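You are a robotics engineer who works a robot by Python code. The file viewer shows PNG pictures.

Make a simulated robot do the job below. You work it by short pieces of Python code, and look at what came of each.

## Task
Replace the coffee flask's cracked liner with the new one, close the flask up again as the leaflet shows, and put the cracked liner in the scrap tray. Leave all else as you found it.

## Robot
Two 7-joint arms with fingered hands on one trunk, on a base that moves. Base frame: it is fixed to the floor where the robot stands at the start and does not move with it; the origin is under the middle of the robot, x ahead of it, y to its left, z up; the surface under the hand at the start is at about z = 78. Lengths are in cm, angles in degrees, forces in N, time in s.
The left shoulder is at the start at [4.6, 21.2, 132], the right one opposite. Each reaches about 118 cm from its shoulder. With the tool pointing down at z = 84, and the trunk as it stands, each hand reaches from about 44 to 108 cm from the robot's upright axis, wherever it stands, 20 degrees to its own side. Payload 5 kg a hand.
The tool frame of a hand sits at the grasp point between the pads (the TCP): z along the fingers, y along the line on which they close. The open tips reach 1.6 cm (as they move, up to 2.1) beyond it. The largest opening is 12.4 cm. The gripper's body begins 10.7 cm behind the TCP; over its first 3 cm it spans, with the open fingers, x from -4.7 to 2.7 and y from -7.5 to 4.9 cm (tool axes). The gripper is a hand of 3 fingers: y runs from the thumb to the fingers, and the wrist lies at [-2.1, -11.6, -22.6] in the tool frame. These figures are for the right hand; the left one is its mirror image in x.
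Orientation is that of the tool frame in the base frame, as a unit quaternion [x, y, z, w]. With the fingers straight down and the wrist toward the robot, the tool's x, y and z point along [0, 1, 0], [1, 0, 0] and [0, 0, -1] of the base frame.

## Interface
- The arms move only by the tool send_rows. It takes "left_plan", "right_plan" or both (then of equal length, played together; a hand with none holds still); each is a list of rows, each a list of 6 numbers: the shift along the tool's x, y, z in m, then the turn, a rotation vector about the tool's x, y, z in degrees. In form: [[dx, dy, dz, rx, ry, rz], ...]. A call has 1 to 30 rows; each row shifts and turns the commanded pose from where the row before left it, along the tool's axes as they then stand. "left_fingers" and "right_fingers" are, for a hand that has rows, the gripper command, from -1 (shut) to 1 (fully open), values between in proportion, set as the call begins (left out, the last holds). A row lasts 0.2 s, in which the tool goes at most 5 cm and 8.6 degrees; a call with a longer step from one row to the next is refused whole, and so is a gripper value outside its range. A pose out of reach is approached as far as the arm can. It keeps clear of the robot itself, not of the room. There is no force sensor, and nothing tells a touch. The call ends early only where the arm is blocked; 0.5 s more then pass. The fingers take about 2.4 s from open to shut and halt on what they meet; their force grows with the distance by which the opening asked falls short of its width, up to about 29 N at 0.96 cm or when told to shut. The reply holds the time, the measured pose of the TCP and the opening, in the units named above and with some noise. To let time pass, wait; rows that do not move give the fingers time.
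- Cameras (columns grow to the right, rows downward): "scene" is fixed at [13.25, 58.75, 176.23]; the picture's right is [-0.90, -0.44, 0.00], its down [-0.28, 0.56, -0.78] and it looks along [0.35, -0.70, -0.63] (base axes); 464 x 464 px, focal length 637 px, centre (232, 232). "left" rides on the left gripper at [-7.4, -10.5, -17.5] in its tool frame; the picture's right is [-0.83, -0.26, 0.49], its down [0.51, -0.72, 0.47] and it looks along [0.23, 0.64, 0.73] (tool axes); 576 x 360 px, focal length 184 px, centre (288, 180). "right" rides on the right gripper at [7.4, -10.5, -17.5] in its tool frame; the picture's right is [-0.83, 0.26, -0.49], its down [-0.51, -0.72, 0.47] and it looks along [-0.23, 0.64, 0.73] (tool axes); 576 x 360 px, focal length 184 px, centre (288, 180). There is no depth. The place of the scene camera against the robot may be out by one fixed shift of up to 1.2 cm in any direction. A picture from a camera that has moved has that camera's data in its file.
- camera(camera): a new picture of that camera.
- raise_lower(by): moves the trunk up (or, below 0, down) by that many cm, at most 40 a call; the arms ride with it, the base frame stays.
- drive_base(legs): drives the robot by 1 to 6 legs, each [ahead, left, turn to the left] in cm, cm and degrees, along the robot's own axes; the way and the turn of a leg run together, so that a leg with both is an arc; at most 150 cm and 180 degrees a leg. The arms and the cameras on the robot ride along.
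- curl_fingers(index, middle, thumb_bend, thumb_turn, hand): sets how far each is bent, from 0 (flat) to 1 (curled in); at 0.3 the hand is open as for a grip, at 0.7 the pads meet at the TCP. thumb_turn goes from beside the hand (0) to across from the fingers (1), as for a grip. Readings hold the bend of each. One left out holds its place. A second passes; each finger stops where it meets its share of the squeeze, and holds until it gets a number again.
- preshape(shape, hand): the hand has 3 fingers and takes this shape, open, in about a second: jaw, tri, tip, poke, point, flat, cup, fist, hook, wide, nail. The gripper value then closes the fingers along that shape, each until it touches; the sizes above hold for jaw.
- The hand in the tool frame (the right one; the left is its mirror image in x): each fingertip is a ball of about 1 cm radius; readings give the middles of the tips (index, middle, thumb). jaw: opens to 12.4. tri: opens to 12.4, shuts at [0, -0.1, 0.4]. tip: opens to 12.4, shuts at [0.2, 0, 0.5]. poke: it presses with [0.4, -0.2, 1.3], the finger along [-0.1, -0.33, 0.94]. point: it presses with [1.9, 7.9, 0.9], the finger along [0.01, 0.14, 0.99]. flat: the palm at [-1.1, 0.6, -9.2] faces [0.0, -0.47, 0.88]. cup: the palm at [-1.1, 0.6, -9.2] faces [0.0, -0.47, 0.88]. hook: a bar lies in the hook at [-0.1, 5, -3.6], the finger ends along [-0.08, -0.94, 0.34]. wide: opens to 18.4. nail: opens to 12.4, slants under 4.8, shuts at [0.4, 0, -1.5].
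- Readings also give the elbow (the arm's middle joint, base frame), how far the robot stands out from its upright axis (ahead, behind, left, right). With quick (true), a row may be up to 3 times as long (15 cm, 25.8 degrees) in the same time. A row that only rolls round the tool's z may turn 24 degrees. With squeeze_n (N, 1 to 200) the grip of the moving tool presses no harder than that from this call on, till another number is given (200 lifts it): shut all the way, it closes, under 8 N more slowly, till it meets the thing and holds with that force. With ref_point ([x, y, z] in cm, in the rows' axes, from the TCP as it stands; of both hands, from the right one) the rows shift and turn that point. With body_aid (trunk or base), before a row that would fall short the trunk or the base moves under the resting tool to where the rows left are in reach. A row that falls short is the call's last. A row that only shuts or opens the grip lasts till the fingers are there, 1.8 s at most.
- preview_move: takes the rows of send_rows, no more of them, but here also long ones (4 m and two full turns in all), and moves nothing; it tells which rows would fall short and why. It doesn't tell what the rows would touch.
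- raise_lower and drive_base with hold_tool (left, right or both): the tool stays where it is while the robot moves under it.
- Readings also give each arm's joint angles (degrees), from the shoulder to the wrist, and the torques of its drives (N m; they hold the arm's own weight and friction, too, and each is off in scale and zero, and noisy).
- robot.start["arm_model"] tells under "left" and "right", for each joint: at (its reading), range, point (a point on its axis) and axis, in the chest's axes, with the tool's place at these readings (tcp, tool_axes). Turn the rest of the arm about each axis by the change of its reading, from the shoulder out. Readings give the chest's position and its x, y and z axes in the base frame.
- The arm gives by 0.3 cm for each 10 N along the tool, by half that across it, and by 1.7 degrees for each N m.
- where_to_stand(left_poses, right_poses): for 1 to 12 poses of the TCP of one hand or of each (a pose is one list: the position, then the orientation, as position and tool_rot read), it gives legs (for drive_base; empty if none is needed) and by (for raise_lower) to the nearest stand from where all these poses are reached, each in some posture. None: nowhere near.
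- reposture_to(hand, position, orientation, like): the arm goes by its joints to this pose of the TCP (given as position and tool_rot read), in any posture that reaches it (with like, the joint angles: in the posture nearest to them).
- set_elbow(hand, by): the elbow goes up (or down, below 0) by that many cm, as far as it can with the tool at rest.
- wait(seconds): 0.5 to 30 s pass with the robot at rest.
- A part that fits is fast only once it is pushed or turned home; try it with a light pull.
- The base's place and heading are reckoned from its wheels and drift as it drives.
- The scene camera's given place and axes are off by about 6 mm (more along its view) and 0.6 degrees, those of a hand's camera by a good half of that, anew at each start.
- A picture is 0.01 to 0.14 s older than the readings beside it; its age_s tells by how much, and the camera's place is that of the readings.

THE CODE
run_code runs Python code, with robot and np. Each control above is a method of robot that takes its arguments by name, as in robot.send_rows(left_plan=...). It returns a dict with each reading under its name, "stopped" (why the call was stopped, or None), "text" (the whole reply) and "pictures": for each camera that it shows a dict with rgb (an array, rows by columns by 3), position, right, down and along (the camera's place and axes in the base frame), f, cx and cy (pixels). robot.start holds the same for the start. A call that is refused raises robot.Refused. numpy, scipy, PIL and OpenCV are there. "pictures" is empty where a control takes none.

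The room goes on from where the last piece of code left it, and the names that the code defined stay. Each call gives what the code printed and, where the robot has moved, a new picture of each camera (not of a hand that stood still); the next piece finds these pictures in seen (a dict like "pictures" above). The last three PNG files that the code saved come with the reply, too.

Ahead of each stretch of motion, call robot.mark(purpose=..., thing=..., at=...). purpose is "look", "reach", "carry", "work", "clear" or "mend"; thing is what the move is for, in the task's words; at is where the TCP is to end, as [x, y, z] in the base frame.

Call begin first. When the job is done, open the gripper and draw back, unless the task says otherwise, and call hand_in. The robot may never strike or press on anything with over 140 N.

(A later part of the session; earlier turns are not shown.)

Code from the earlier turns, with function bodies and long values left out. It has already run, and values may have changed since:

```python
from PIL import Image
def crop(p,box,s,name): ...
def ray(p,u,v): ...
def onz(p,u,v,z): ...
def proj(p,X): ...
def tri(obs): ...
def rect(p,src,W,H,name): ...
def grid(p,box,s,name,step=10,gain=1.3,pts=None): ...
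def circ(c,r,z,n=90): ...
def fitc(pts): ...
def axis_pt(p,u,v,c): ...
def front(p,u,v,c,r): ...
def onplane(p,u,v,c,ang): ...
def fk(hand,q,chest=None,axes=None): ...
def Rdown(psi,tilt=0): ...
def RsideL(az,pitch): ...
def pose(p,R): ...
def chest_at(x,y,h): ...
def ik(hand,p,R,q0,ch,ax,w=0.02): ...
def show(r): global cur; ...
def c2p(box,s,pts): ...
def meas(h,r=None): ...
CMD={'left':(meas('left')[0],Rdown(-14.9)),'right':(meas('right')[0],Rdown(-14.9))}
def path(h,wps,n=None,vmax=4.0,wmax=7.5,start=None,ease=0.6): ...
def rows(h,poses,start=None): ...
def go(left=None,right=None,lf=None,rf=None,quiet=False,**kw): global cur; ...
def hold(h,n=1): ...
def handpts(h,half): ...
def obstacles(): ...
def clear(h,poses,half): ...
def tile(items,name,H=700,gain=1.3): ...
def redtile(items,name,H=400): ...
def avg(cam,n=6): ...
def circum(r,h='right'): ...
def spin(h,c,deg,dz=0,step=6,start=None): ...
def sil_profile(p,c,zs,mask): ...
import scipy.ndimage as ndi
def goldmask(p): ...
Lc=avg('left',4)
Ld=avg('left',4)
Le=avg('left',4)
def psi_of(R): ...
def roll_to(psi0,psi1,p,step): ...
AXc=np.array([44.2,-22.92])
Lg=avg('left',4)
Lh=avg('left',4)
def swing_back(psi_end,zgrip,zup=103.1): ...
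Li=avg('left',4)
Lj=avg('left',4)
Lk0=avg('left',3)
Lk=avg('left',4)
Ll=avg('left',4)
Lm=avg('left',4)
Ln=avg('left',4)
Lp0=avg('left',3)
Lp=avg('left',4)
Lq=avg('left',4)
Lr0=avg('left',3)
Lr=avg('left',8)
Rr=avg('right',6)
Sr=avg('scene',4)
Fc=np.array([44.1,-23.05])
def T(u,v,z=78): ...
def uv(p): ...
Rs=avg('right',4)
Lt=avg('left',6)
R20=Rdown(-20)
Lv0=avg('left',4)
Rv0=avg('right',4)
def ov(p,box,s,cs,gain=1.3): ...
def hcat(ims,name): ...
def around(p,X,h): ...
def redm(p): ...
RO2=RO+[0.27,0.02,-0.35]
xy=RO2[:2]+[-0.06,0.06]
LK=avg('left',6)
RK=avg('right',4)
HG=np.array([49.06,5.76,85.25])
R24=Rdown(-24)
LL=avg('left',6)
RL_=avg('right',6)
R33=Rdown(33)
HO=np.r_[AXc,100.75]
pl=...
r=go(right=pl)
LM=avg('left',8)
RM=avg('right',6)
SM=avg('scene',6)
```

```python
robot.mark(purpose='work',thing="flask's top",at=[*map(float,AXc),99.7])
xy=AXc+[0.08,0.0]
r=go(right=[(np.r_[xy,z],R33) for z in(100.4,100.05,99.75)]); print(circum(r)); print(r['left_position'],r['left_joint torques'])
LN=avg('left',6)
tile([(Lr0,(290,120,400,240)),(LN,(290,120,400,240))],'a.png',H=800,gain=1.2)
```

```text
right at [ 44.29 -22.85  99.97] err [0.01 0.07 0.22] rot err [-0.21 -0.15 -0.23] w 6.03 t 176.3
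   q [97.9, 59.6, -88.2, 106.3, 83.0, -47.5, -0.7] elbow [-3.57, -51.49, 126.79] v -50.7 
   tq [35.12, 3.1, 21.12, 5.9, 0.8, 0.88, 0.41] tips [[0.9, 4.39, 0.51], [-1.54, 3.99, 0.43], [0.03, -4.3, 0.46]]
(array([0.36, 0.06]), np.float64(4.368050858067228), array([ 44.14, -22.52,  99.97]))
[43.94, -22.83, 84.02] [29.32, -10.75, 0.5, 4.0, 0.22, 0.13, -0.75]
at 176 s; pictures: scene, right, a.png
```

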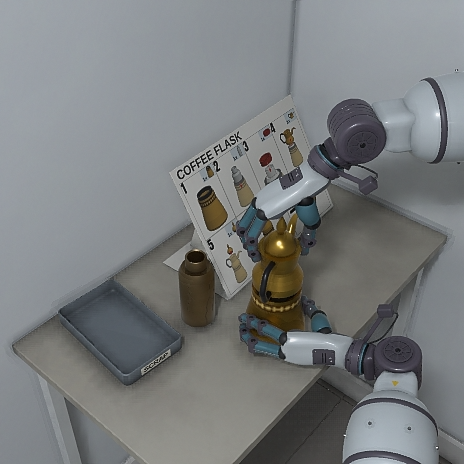

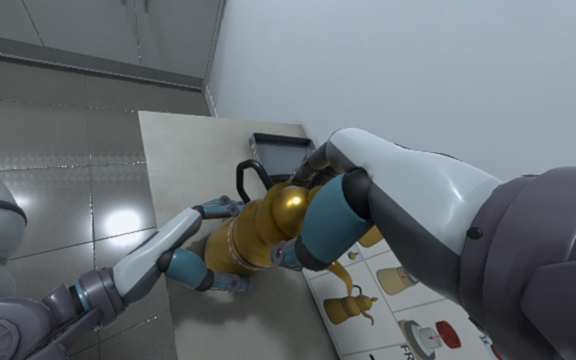

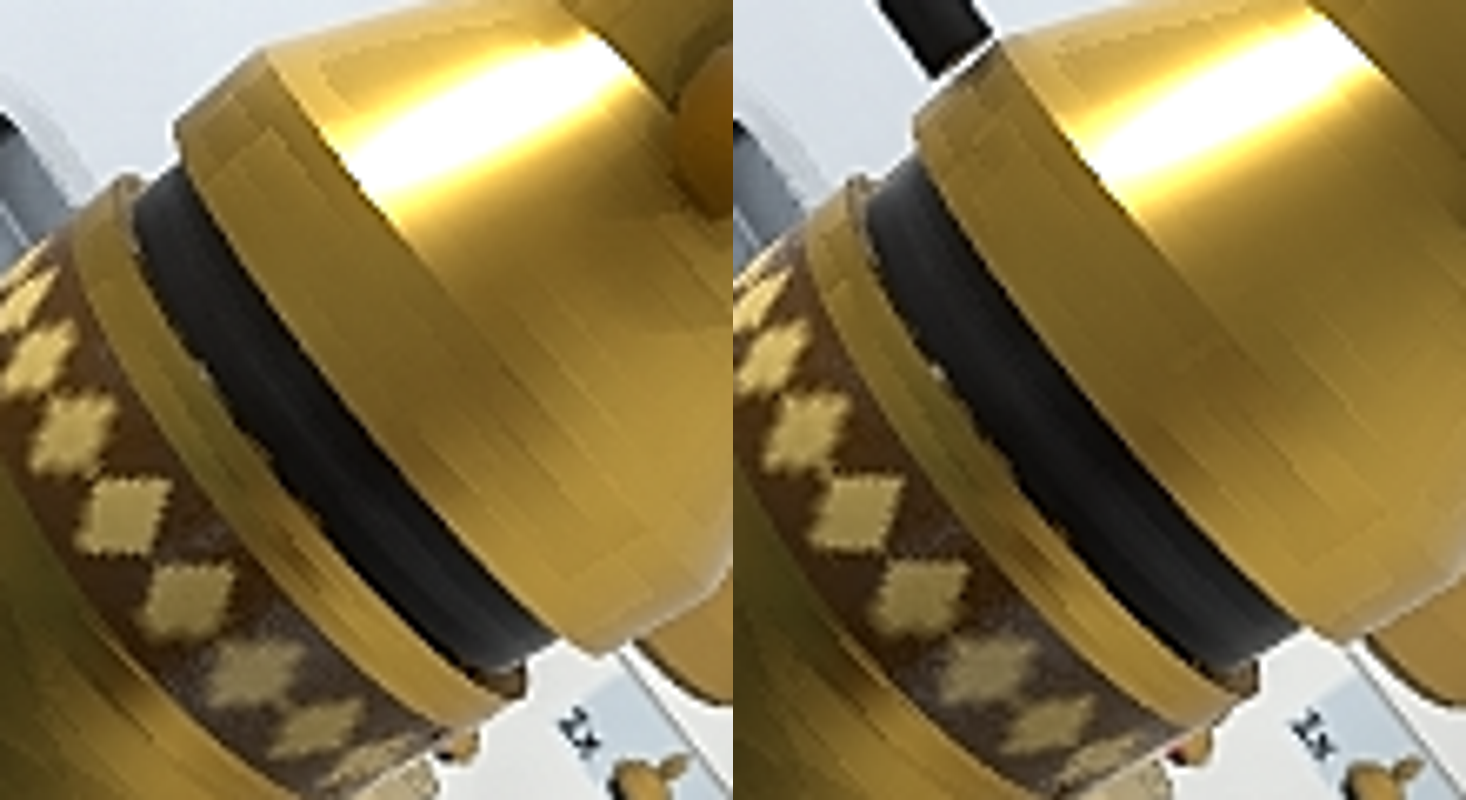

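```python
def seam(p):
    ref=dict(p); ref.update({k:Lr[k] for k in('position','right','down','along')})
    g=np.asarray(p['rgb'])[...,0]; out=[]
    for az in(140,160,180,200,220):
        a=np.radians(az); zs=np.arange(90.9,93.6,0.01)
        P=np.c_[np.tile(Fc+4.78*np.array([np.cos(a),np.sin(a)]),(len(zs),1)),zs]
        uv_=proj(ref,P); v=ndi.map_coordinates(g,[uv_[:,1]-0.5,uv_[:,0]-0.5],order=1)
        d=np.where(v<60)[0]
        out.append(round(zs[d[-1]]-91.4,2) if len(d) else None)
    return out
for n,p in [(90,Ld),(165,Le),(240,Lg),(325,Lh),(393,Li),(488,Lj),(552,Lk),(652,Ll),(735,Lm),(828,Ln),(912,Lp),(1007,Lq),('free',Lr),('now',LN)]: print(n,seam(p))
r=go(right=spin('right',xy,-97,dz=-0.15,step=8.1)); print(circum(r)); print(r['left_position'],r['left_joint torques'])
LO=avg('left',6); print(seam(LO))
tile([(Lr0,(290,120,400,240)),(LO,(290,120,400,240))],'a.png',H=800,gain=1.2)
```

```text
90 [np.float64(2.19), np.float64(1.67), None, np.float64(0.13), np.float64(0.13)]
165 [np.float64(0.17), np.float64(0.21), np.float64(0.25), np.float64(0.21), np.float64(0.2)]
240 [np.float64(0.27), np.float64(0.27), np.float64(0.29), np.float64(0.27), np.float64(0.23)]
325 [np.float64(0.38), np.float64(0.41), np.float64(0.41), np.float64(0.39), np.float64(0.38)]
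393 [np.float64(0.45), np.float64(0.48), np.float64(0.48), np.float64(0.46), np.float64(0.43)]
488 [np.float64(0.55), np.float64(0.57), np.float64(0.57), np.float64(2.14), np.float64(2.19)]
552 [np.float64(0.62), np.float64(0.62), np.float64(0.64), np.float64(0.63), np.float64(0.6)]
652 [np.float64(0.77), np.float64(0.79), np.float64(0.8), np.float64(0.77), np.float64(0.75)]
735 [np.float64(0.83), np.float64(0.84), np.float64(0.86), np.float64(0.85), np.float64(0.83)]
828 [np.float64(0.96), np.float64(0.98), np.float64(2.13), np.float64(0.96), np.float64(0.94)]
912 [np.float64(1.02), np.float64(1.04), np.float64(1.06), np.float64(1.04), np.float64(1.02)]
1007 [np.float64(1.15), np.float64(1.15), np.float64(1.17), np.float64(1.13), np.float64(1.11)]
free [np.float64(1.85), np.float64(1.83), np.float64(1.83), np.float64(1.78), np.float64(1.72)]
now [np.float64(1.24), np.float64(1.26), np.float64(1.29), np.float64(1.29), np.float64(1.3)]
right at [ 44.18 -22.88  99.7 ] err [-0.1   0.04  0.1 ] rot err [ 0.03 -0.11  0.13] w 6.02 t 179.1
   q [94.7, 45.2, -84.9, 111.6, 45.0, -104.1, 111.0] elbow [6.77, -46.09, 123.56] v -42.9 
   tq [40.43, 3.91, 20.39, 2.57, -2.21, 0.49, 0.55] tips [[0.77, 4.24, 0.55], [-1.54, 3.99, 0.43], [-0.09, -4.27, 0.39]]
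(array([0.06, 0.01]), np.float64(4.285994852293266), array([ 44.24, -22.87,  99.7 ]))
[44.09, -22.88, 84.01] [27.73, -11.42, -0.56, 4.32, 0.3, 0.24, -0.79]
[np.float64(1.12), np.float64(1.14), np.float64(1.16), np.float64(1.13), np.float64(1.11)]
at 179 s; pictures: scene, right, a.png
```

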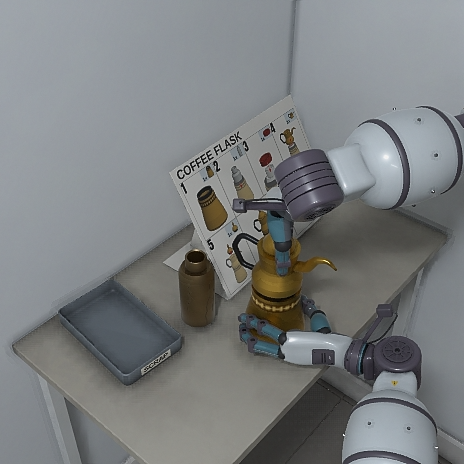

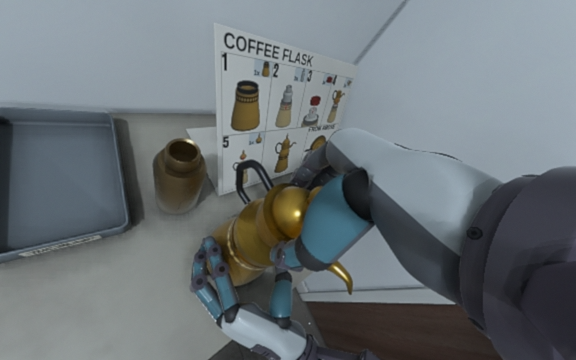

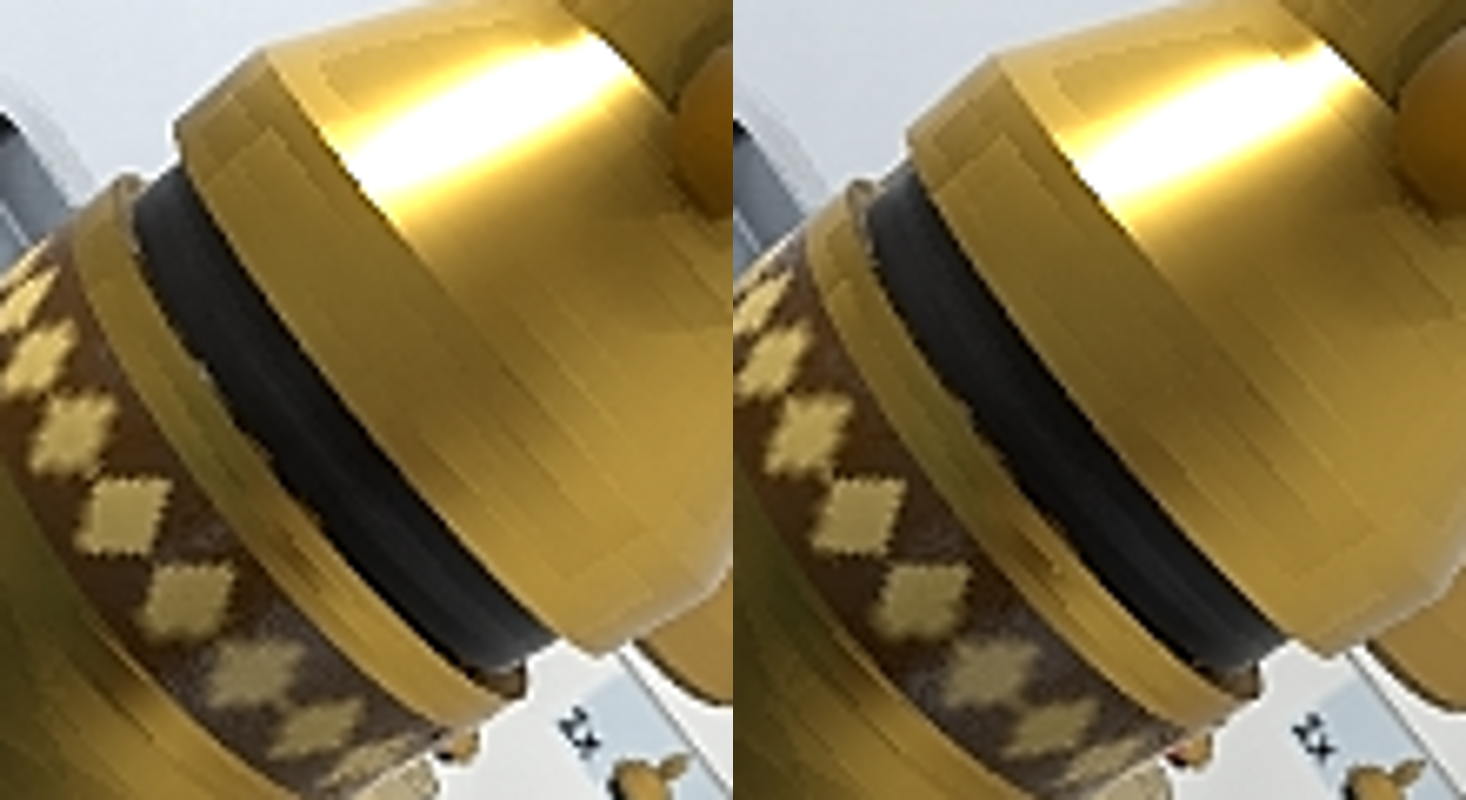

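```python
def smed(p):
    s=[x for x in seam(p) if x is not None and x<1.6]; return float(np.median(s)) if s else 0.0
def cw_rows(total,dz):
    p,R=CMD['right']; ps=psi_of(R); p=p.copy()
    n=int(np.ceil((total-22)/12)); mid=(total-22)/n
    steps=[(6,dz/2)]+[(mid,0)]*(n//2)+[(8.5,dz/2)]+[(mid,0)]*(n-n//2)+[(7.5,0)]
    out=[]
    for a,d in steps:
        ps-=a; p=p+[0,0,d]; out.append((p,Rdown(ps)))
    return out
def stroke(total=180,psi0=117,gap=None):
    zg=98.8+gap
    robot.mark(purpose='reach',thing="flask's top",at=[*map(float,AXc),zg])
    r=go(right=swing_back(psi0,zg,zup=102.7+gap),rf=0.55,quiet=True)
    if r['stopped']: return r
    r=go(right=hold('right'),rf=-1,quiet=True)
    robot.mark(purpose='work',thing="flask's top",at=[*map(float,AXc),zg-0.25])
    r=go(right=cw_rows(total,-0.25*total/180)); print(circum(r)); print('left',r['left_position'],r['left_joint torques'])
    return r
r=stroke(gap=1.13)
LP=avg('left',5); print(seam(LP))
tile([(Lp0,(260,0,576,300)),(LP,(260,0,576,300))],'a.png',H=750,gain=1.2)
```

```text
right at [ 44.15 -22.82  99.97] err [-0.05  0.1   0.04] rot err [ 0.22  0.05 -0.07] w 9.61 t 184.8
right at [ 44.2  -23.02  99.94] err [ 0.   -0.1   0.01] rot err [ 0.25 -0.06 -0.29] w 6.26 t 186.8
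right at [ 44.23 -23.04  99.63] err [ 0.03 -0.12 -0.05] rot err [ 0.08 -0.33 -0.07] w 6.0 t 190.6
   q [94.5, 45.5, -84.5, 111.9, 44.5, -103.7, 110.4] elbow [6.38, -45.85, 123.54] v -42.7 
   tq [41.22, 4.64, 21.56, 5.34, -1.37, -1.03, 0.3] tips [[0.89, 4.18, 0.48], [-1.65, 4.08, 0.49], [0.13, -4.34, 0.32]]
(array([-0.22, -0.02]), np.float64(4.338715005332773), array([ 44.03, -23.12,  99.63]))
left [43.83, -23.01, 84.01] [29.86, -8.98, 0.95, 3.74, 0.14, -0.06, -0.88]
[np.float64(0.85), np.float64(0.88), np.float64(2.19), np.float64(0.85), np.float64(0.81)]
at 191 s; pictures: scene, a.png
```

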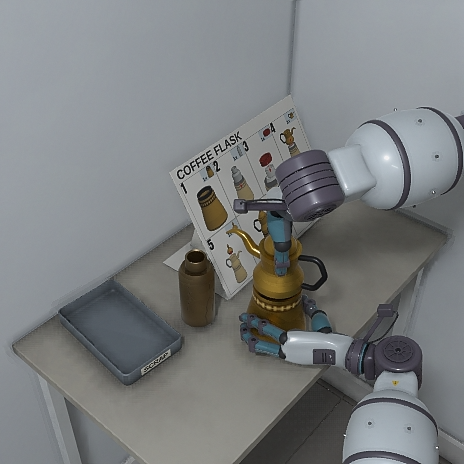

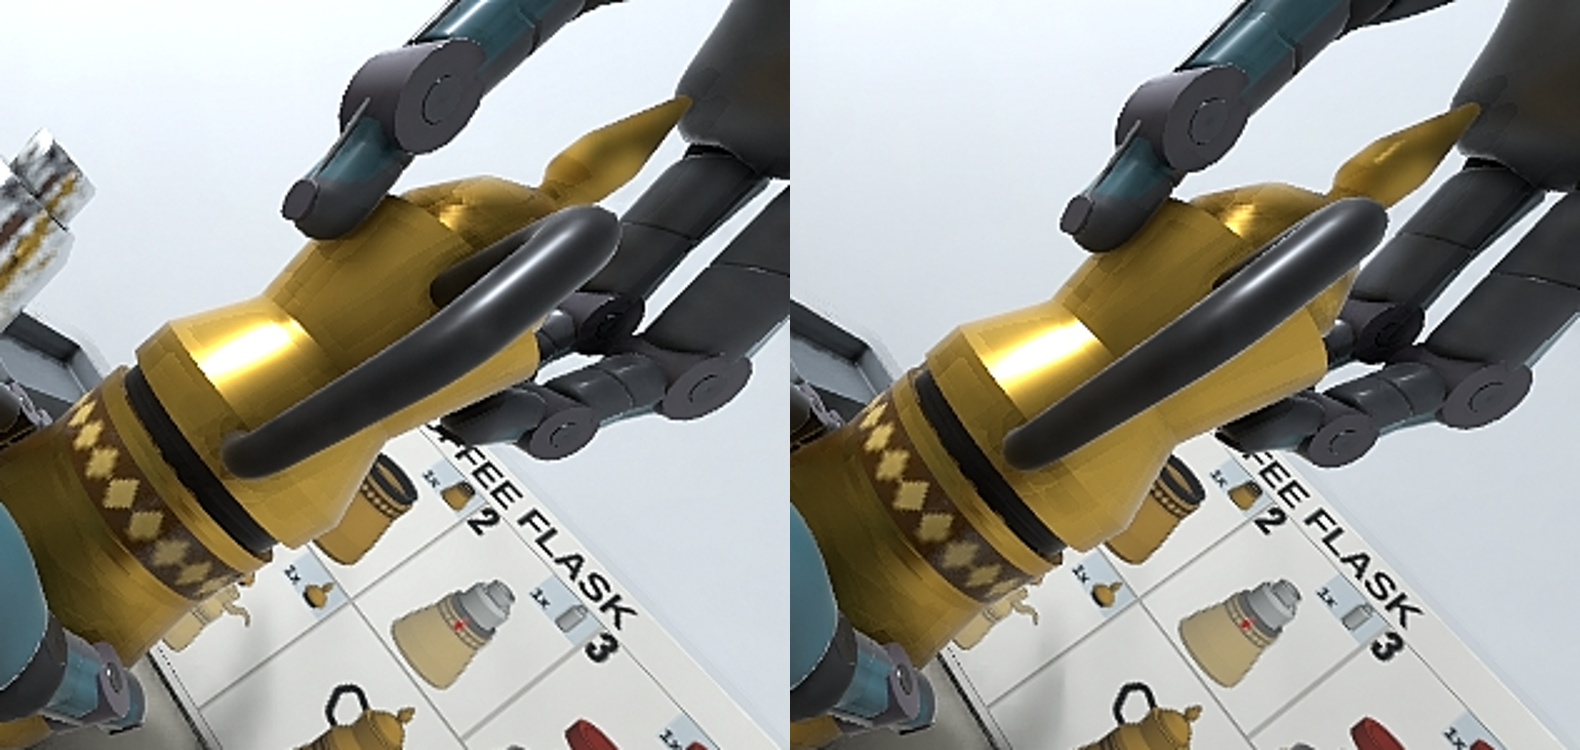

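```python
g=smed(LP)
for i in range(2):
    r=stroke(gap=g)
    LP=avg('left',5); g=smed(LP); print('seam',np.array(seam(LP),float),g)
    if r['stopped']: break
tile([(Lk0,(260,0,576,300)),(LP,(260,0,576,300))],'a.png',H=750,gain=1.2)
```

```text
right at [ 44.09 -22.93  99.72] err [-0.11 -0.01  0.07] rot err [ 0.2   0.17 -0.04] w 9.64 t 196.5
right at [ 44.15 -22.82  99.58] err [-0.05  0.1  -0.07] rot err [ 0.11  0.03 -0.18] w 6.41 t 198.3
right at [ 44.19 -22.86  99.35] err [-0.01  0.06 -0.05] rot err [ 0.08 -0.33 -0.29] w 5.94 t 202.1
   q [92.5, 45.3, -82.6, 112.0, 43.3, -104.4, 109.9] elbow [6.44, -45.93, 122.41] v -42.8 
   tq [40.57, 8.55, 21.03, 5.95, -1.29, -0.96, 0.13] tips [[0.83, 4.24, 0.47], [-1.62, 3.98, 0.48], [0.19, -4.43, 0.41]]
(array([ 0.05, -0.06]), np.float64(4.371450866554808), array([ 44.21, -22.78,  99.35]))
left [43.86, -23.11, 84.12] [29.13, -7.9, 1.78, 3.8, 0.2, -0.35, -0.84]
seam [0.63 0.66 0.68 0.65 0.65] 0.65
right at [ 44.2  -22.94  99.5 ] err [ 0.   -0.02  0.05] rot err [ 0.2   0.17 -0.04] w 9.69 t 207.7
right at [ 44.16 -23.    99.41] err [-0.04 -0.08 -0.04] rot err [ 0.06  0.25 -0.04] w 6.33 t 209.7
right at [ 44.25 -22.96  99.48] err [ 0.05 -0.04  0.28] rot err [-0.11 -0.03 -0.51] w 6.17 t 213.5
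   q [92.1, 45.0, -81.9, 111.6, 43.1, -105.0, 109.4] elbow [6.48, -45.82, 121.94] v -42.7 
   tq [38.79, 8.3, 18.49, 3.38, -1.4, -2.35, -0.05] tips [[0.89, 4.21, 0.46], [-1.52, 4.13, 0.46], [0.12, -4.31, 0.38]]
(array([-0.18,  0.01]), np.float64(4.331823752022446), array([ 44.1 , -23.05,  99.48]))
left [43.74, -23.0, 84.25] [29.38, -6.92, 3.01, 3.21, 0.44, -0.69, -0.49]
seam [0.43 0.45 2.19 0.47 0.44] 0.445
at 214 s; pictures: scene, right, a.png
```

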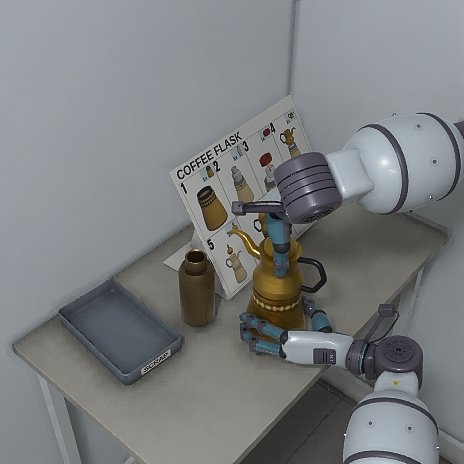

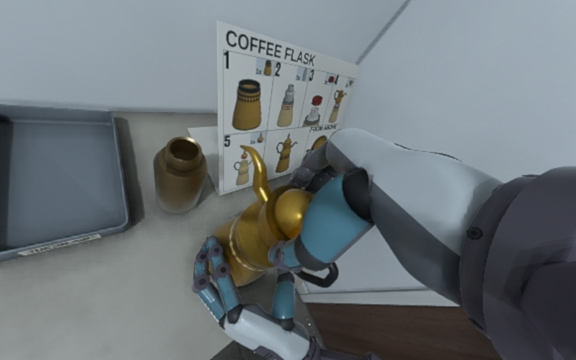

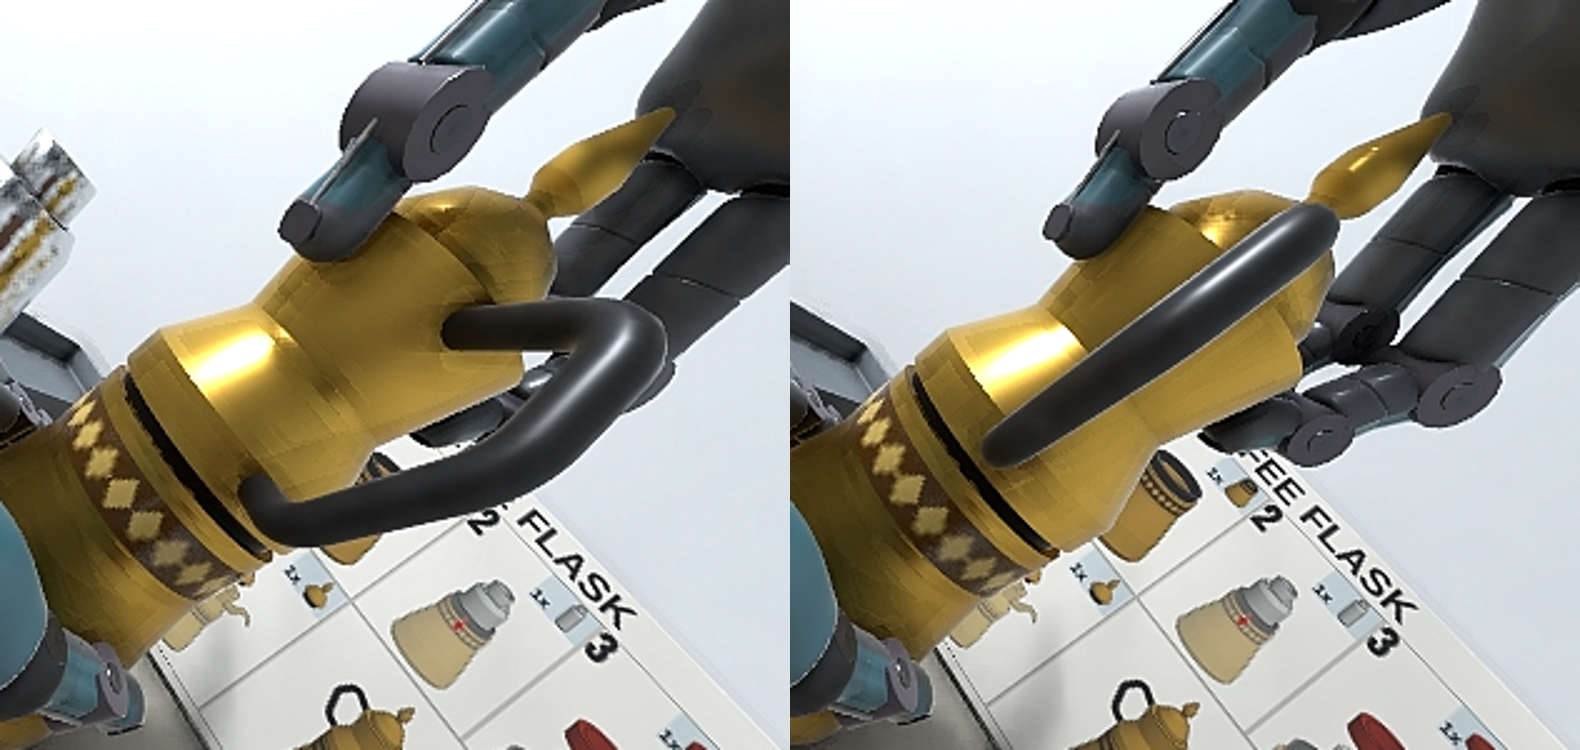

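```python
SP=avg('scene',6); show(cur)
a=np.concatenate([SM['rgb'][255:375,230:345],SP['rgb'][255:375,230:345],np.clip(128+3*(SP['rgb']-SM['rgb']),0,255)[255:375,230:345]],1)
Image.fromarray(np.clip(a*1.2,0,255).astype(np.uint8)).resize((345*5,600),Image.BICUBIC).save('c.png')
tile([(LM,(170,130,400,330)),(LP,(170,130,400,330))],'a.png',H=750,gain=1.6)
```

```text
t 213.5 stopped None
left [43.74, -23.0, 84.25] [0.255, 0.732, -0.205, 0.597] w 11.09 q [41.2, -1.8, -65.1, 80.7, -60.6, -78.9, 168.8] elbow [9.61, 24.66, 88.53] v 26.3 
   tq [29.38, -6.92, 3.01, 3.21, 0.44, -0.69, -0.49] tips [[-1.0, 6.79, 0.46], [1.44, 6.99, 0.53], [-0.15, -5.8, 0.43]]
right [44.25, -22.96, 99.48] [0.973, 0.229, 0.0, 0.001] w 6.17 q [92.1, 45.0, -81.9, 111.6, 43.1, -105.0, 109.4] elbow [6.48, -45.82, 121.94] v -42.7 
   tq [38.79, 8.3, 18.49, 3.38, -1.4, -2.35, -0.05] tips [[0.89, 4.21, 0.46], [-1.52, 4.13, 0.46], [0.12, -4.31, 0.38]]
[-18.09, 15.29, -14.9] [76.6, 26.0, 28.6, 60.5] [-15.62, 14.63, 132.52]
at 214 s; pictures: c.png, a.png
```

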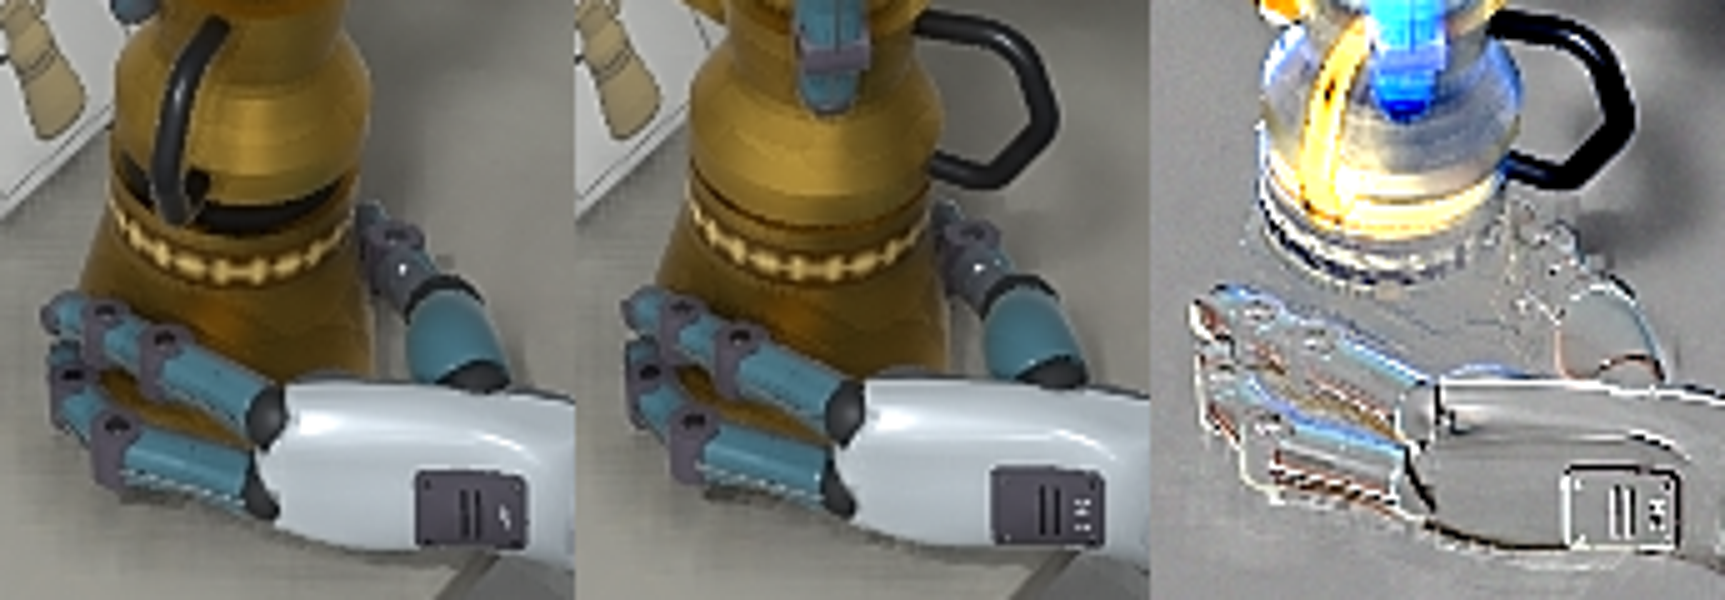

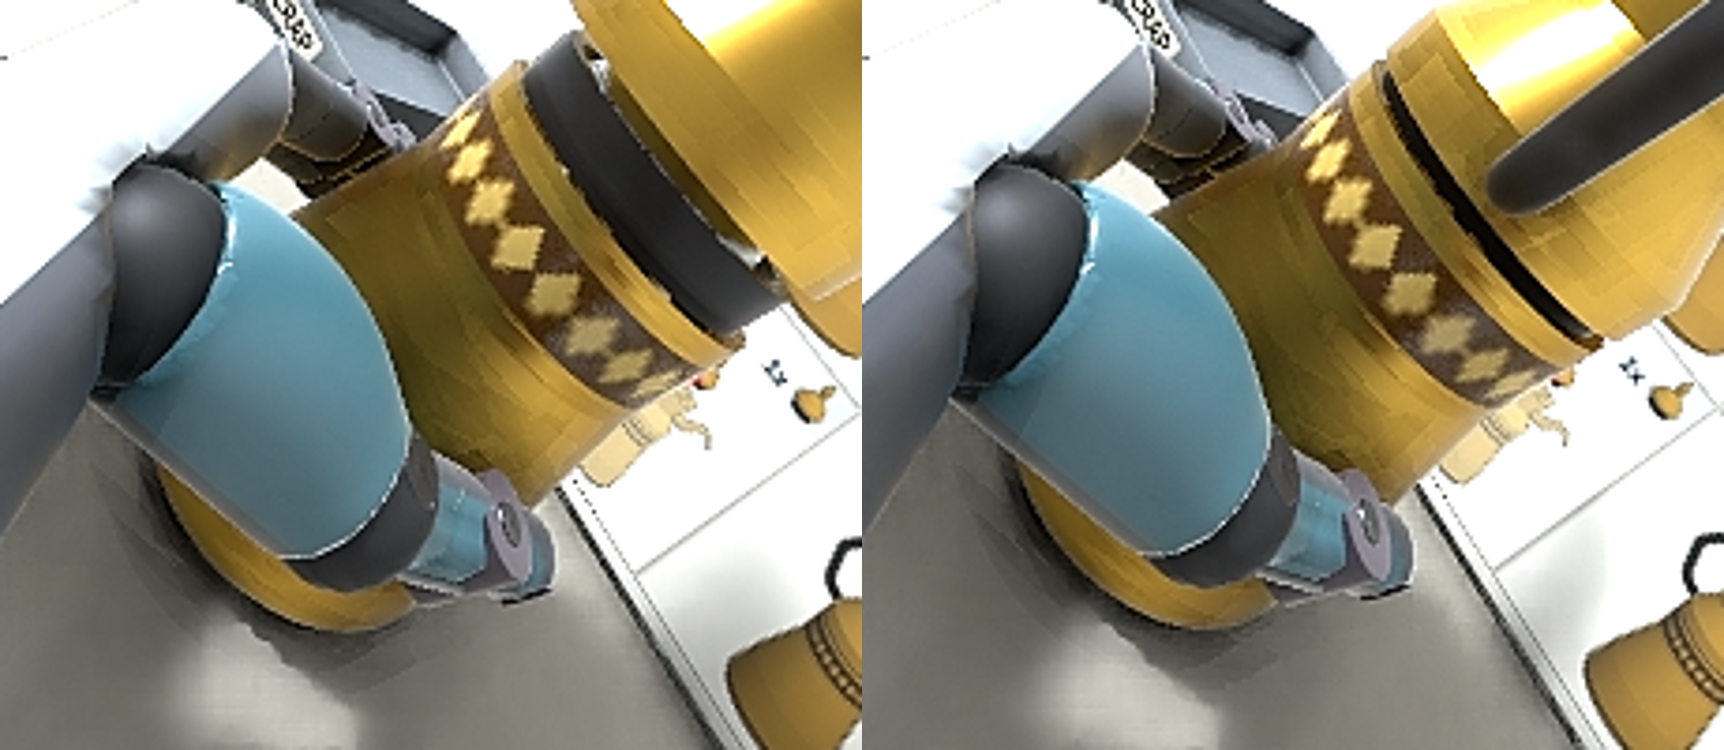

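```python
def regrip(psi0,gap):
    zg=98.85+gap
    robot.mark(purpose='reach',thing="flask's top",at=[*map(float,AXc),zg])
    r=go(right=swing_back(psi0,zg,zup=102.7+gap),rf=0.55,quiet=True); print('left (free)',r['left_position'],r['left_joint torques'])
    Lf_=avg('left',3)
    r=go(right=hold('right'),rf=-1,quiet=True); print(circum(r),'left',r['left_position'])
    robot.mark(purpose='work',thing="flask's top",at=[*map(float,AXc),zg-0.2])
    return Lf_
LQ0=regrip(117,0.45)
r=go(right=spin('right',AXc,-180,dz=-0.25,step=8.5)); print(circum(r)); print('left',r['left_position'],r['left_joint torques'])
LQ=avg('left',5); print(np.array(seam(LQ),float))
tile([(LQ0,(260,0,576,300)),(LQ,(260,0,576,300))],'a.png',H=750,gain=1.2)
```

```text
right at [ 44.22 -22.96  99.51] err [ 0.02 -0.04  0.21] rot err [ 0.16 -0.2  -0.07] w 9.83 t 219.0
left (free) [43.78, -22.95, 84.23] [29.04, -8.23, 1.74, 3.7, 0.35, -0.49, -0.87]
right at [ 44.22 -22.98  99.43] err [ 0.02 -0.06  0.13] rot err [ 0.03 -0.11 -0.07] w 6.25 t 221.4
(array([-0.23,  0.02]), np.float64(4.296428462812979), array([ 44.42, -22.86,  99.43])) left [43.76, -23.04, 84.19]
right at [ 44.38 -22.9   99.07] err [0.18 0.02 0.02] rot err [ 0.25 -0.06 -0.18] w 6.11 t 226.1
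   q [90.3, 44.9, -80.1, 111.5, 42.1, -105.2, 108.5] elbow [6.18, -45.59, 120.97] v -42.5 
   tq [40.68, 9.17, 20.58, 5.86, -1.87, -1.37, -0.03] tips [[0.92, 4.16, 0.53], [-1.55, 4.12, 0.41], [0.04, -4.47, 0.39]]
(array([-0.25, -0.08]), np.float64(4.398446153652531), array([ 44.12, -22.94,  99.07]))
left [43.81, -23.15, 84.1] [28.45, -6.22, 3.08, 3.09, 0.63, -0.7, -0.87]
[0.25 0.27 0.28 0.25 0.26]
at 226 s; pictures: scene, a.png
```

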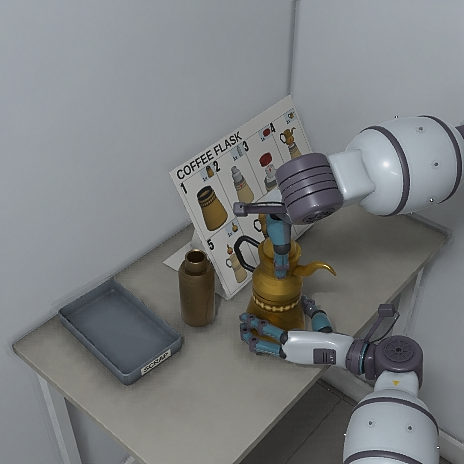

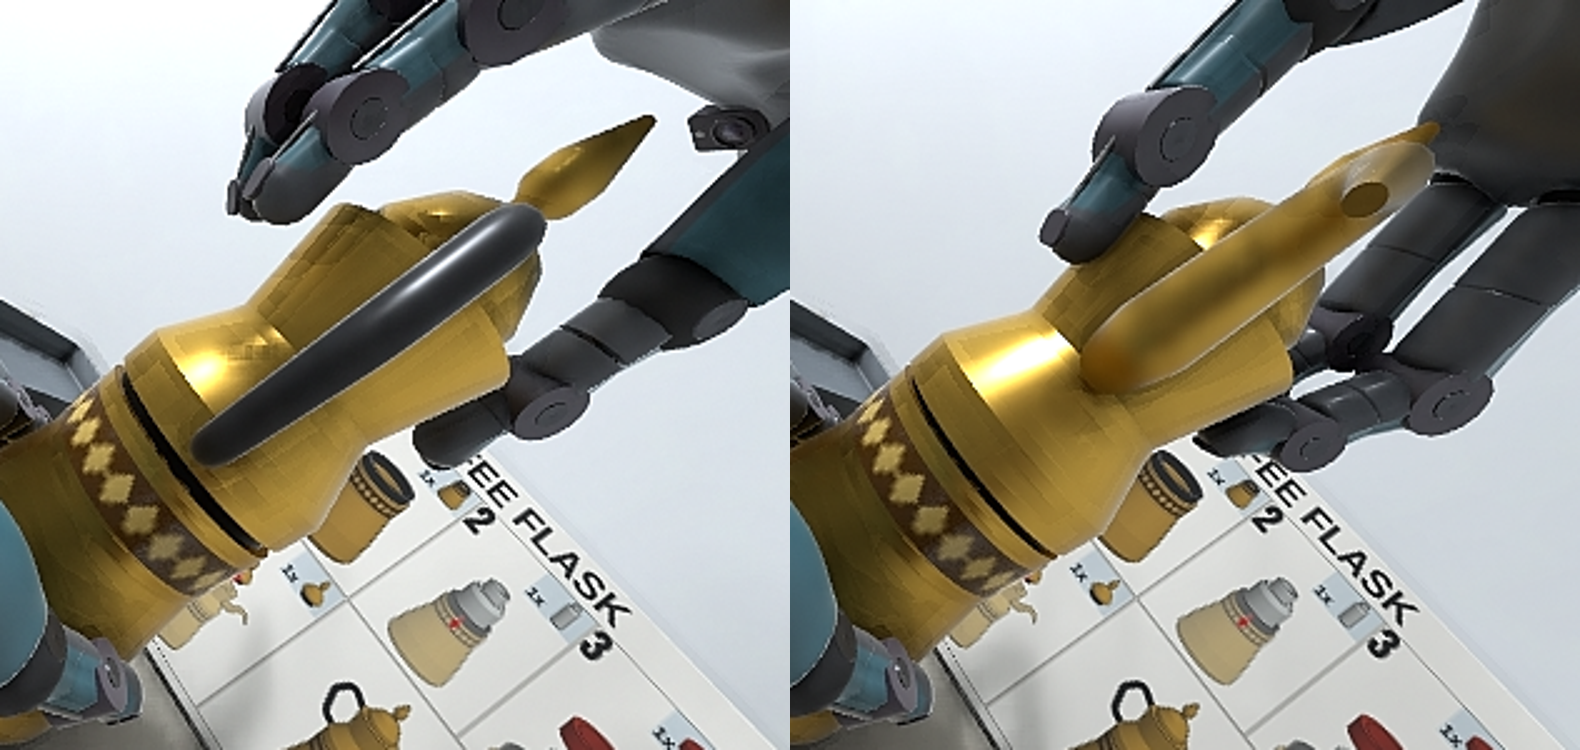

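```python
LR0=regrip(116,0.26)
r=go(right=spin('right',AXc,-165,dz=-0.22,step=8.5)); print(circum(r)); print('left',r['left_position'],r['left_joint torques'])
LR=avg('left',6); print(np.array(seam(LR),float))
tile([(LR0,(260,0,576,300)),(LR,(260,0,576,300))],'a.png',H=750,gain=1.2)
tile([(Ld,(290,130,390,240)),(LR,(290,130,390,240))],'b.png',H=850,gain=1.2)
```

```text
right at [ 44.17 -22.92  99.13] err [-0.03  0.    0.02] rot err [-0.11 -0.03 -0.23] w 9.63 t 231.7
left (free) [43.82, -23.12, 84.06] [29.23, -8.34, 2.54, 3.49, 0.22, -0.62, -0.64]
right at [ 44.11 -22.94  99.26] err [-0.09 -0.02  0.15] rot err [-0.25  0.06 -0.23] w 6.33 t 233.7
(array([-0.34, -0.04]), np.float64(4.416897488894843), array([ 44.43, -22.83,  99.26])) left [43.82, -23.12, 84.07]
right at [ 44.17 -22.81  99.01] err [-0.03  0.11  0.12] rot err [ 0.34 -0.24 -0.14] w 6.16 t 238.1
   q [89.9, 48.5, -80.3, 114.2, 40.4, -95.9, 97.0] elbow [3.83, -47.07, 121.81] v -44.6 
   tq [36.35, 10.25, 17.94, 3.71, -0.93, -1.95, 0.1] tips [[0.94, 4.21, 0.49], [-1.58, 4.11, 0.5], [0.14, -4.33, 0.42]]
(array([-0.16,  0.01]), np.float64(4.3451509943602895), array([ 44.06, -22.92,  99.01]))
left [43.77, -23.15, 84.11] [29.08, -7.13, 3.27, 2.3, 0.56, -0.87, -0.72]
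[ nan 0.07  nan 2.19 2.19]
at 238 s; pictures: scene, right, a.png, b.png
```

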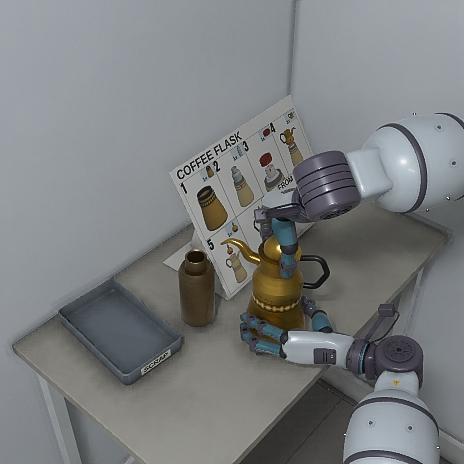

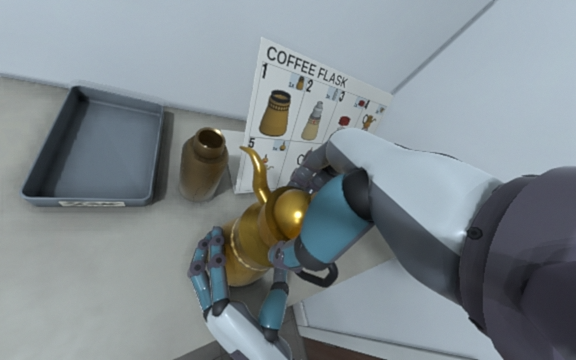

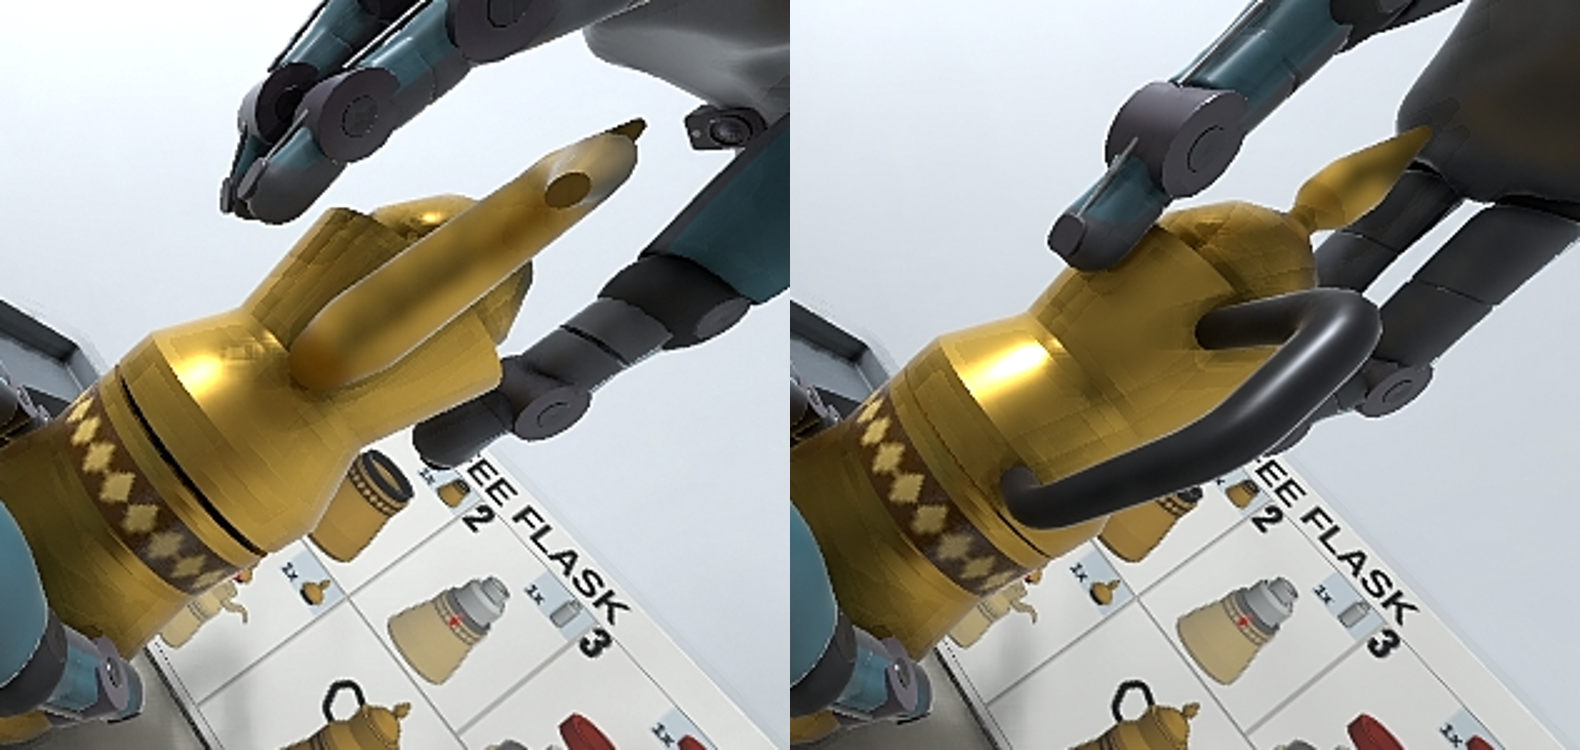

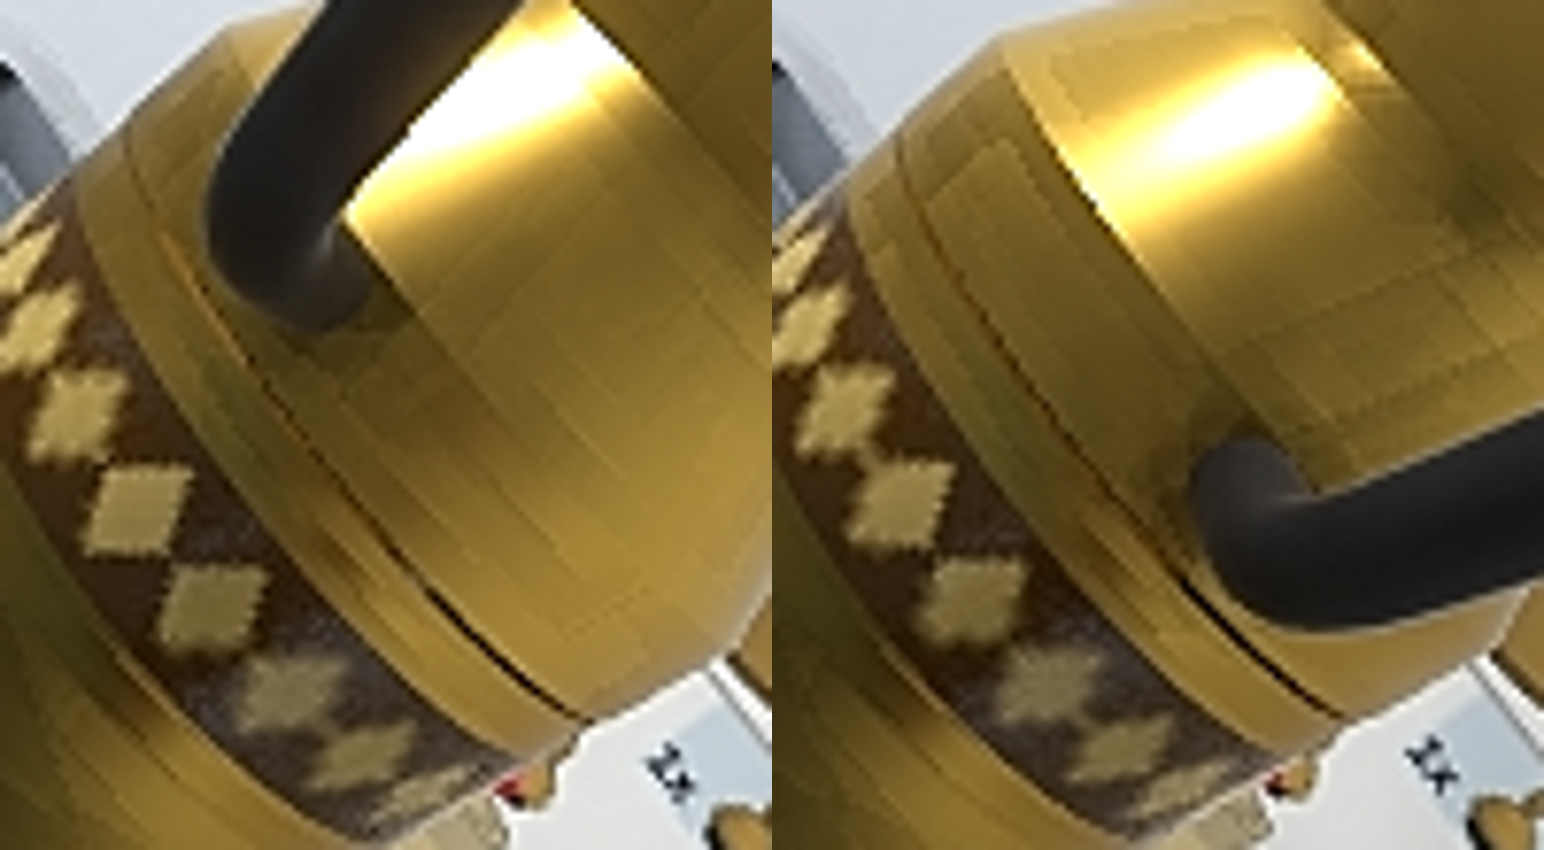

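```python
LS0=regrip(90,0.1)
r=go(right=spin('right',AXc,-85,dz=-0.1,step=8.5)); print(circum(r)); print('left',r['left_position'],r['left_joint torques'],r['left_fingertips'])
LS=avg('left',6); RS=avg('right',4)
tile([(Lc,(260,0,576,300)),(LS,(260,0,576,300))],'a.png',H=750,gain=1.2)
tile([(Lc,(290,130,390,240)),(LS,(290,130,390,240))],'b.png',H=850,gain=1.2)
```

```text
right at [ 43.98 -23.09  99.  ] err [-0.22 -0.17  0.05] rot err [0.   0.11 0.  ] w 9.82 t 242.9
left (free) [43.79, -23.11, 84.08] [29.55, -7.43, 1.91, 3.3, 0.32, -0.49, -0.77]
right at [ 44.01 -23.08  98.97] err [-0.19 -0.16  0.02] rot err [ 0.    0.11 -0.11] w 6.25 t 245.5
(array([-0.07,  0.22]), np.float64(4.3694366538305704), array([ 44.08, -22.86,  98.97])) left [43.8, -23.1, 84.06]
right at [ 44.13 -22.78  98.97] err [-0.07  0.14  0.12] rot err [ 0.08 -0.08  0.27] w 6.24 t 248.0
   q [91.6, 59.1, -82.0, 113.4, 55.8, -57.4, 41.4] elbow [-3.49, -51.23, 124.3] v -50.4 
   tq [36.68, 12.3, 21.66, 1.95, -1.7, 0.11, 0.41] tips [[1.04, 4.48, 0.47], [-1.52, 4.23, 0.51], [-0.15, -4.25, 0.42]]
(array([0.17, 0.15]), np.float64(4.41407433314227), array([ 44.27, -22.6 ,  98.97]))
left [43.79, -23.11, 84.17] [27.46, -7.44, 1.4, 3.63, 0.32, -0.72, -0.73] [[-1.01, 6.78, 0.55], [1.44, 6.99, 0.53], [-0.28, -5.65, 0.43]]
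at 248 s; pictures: scene, right, a.png, b.png
```

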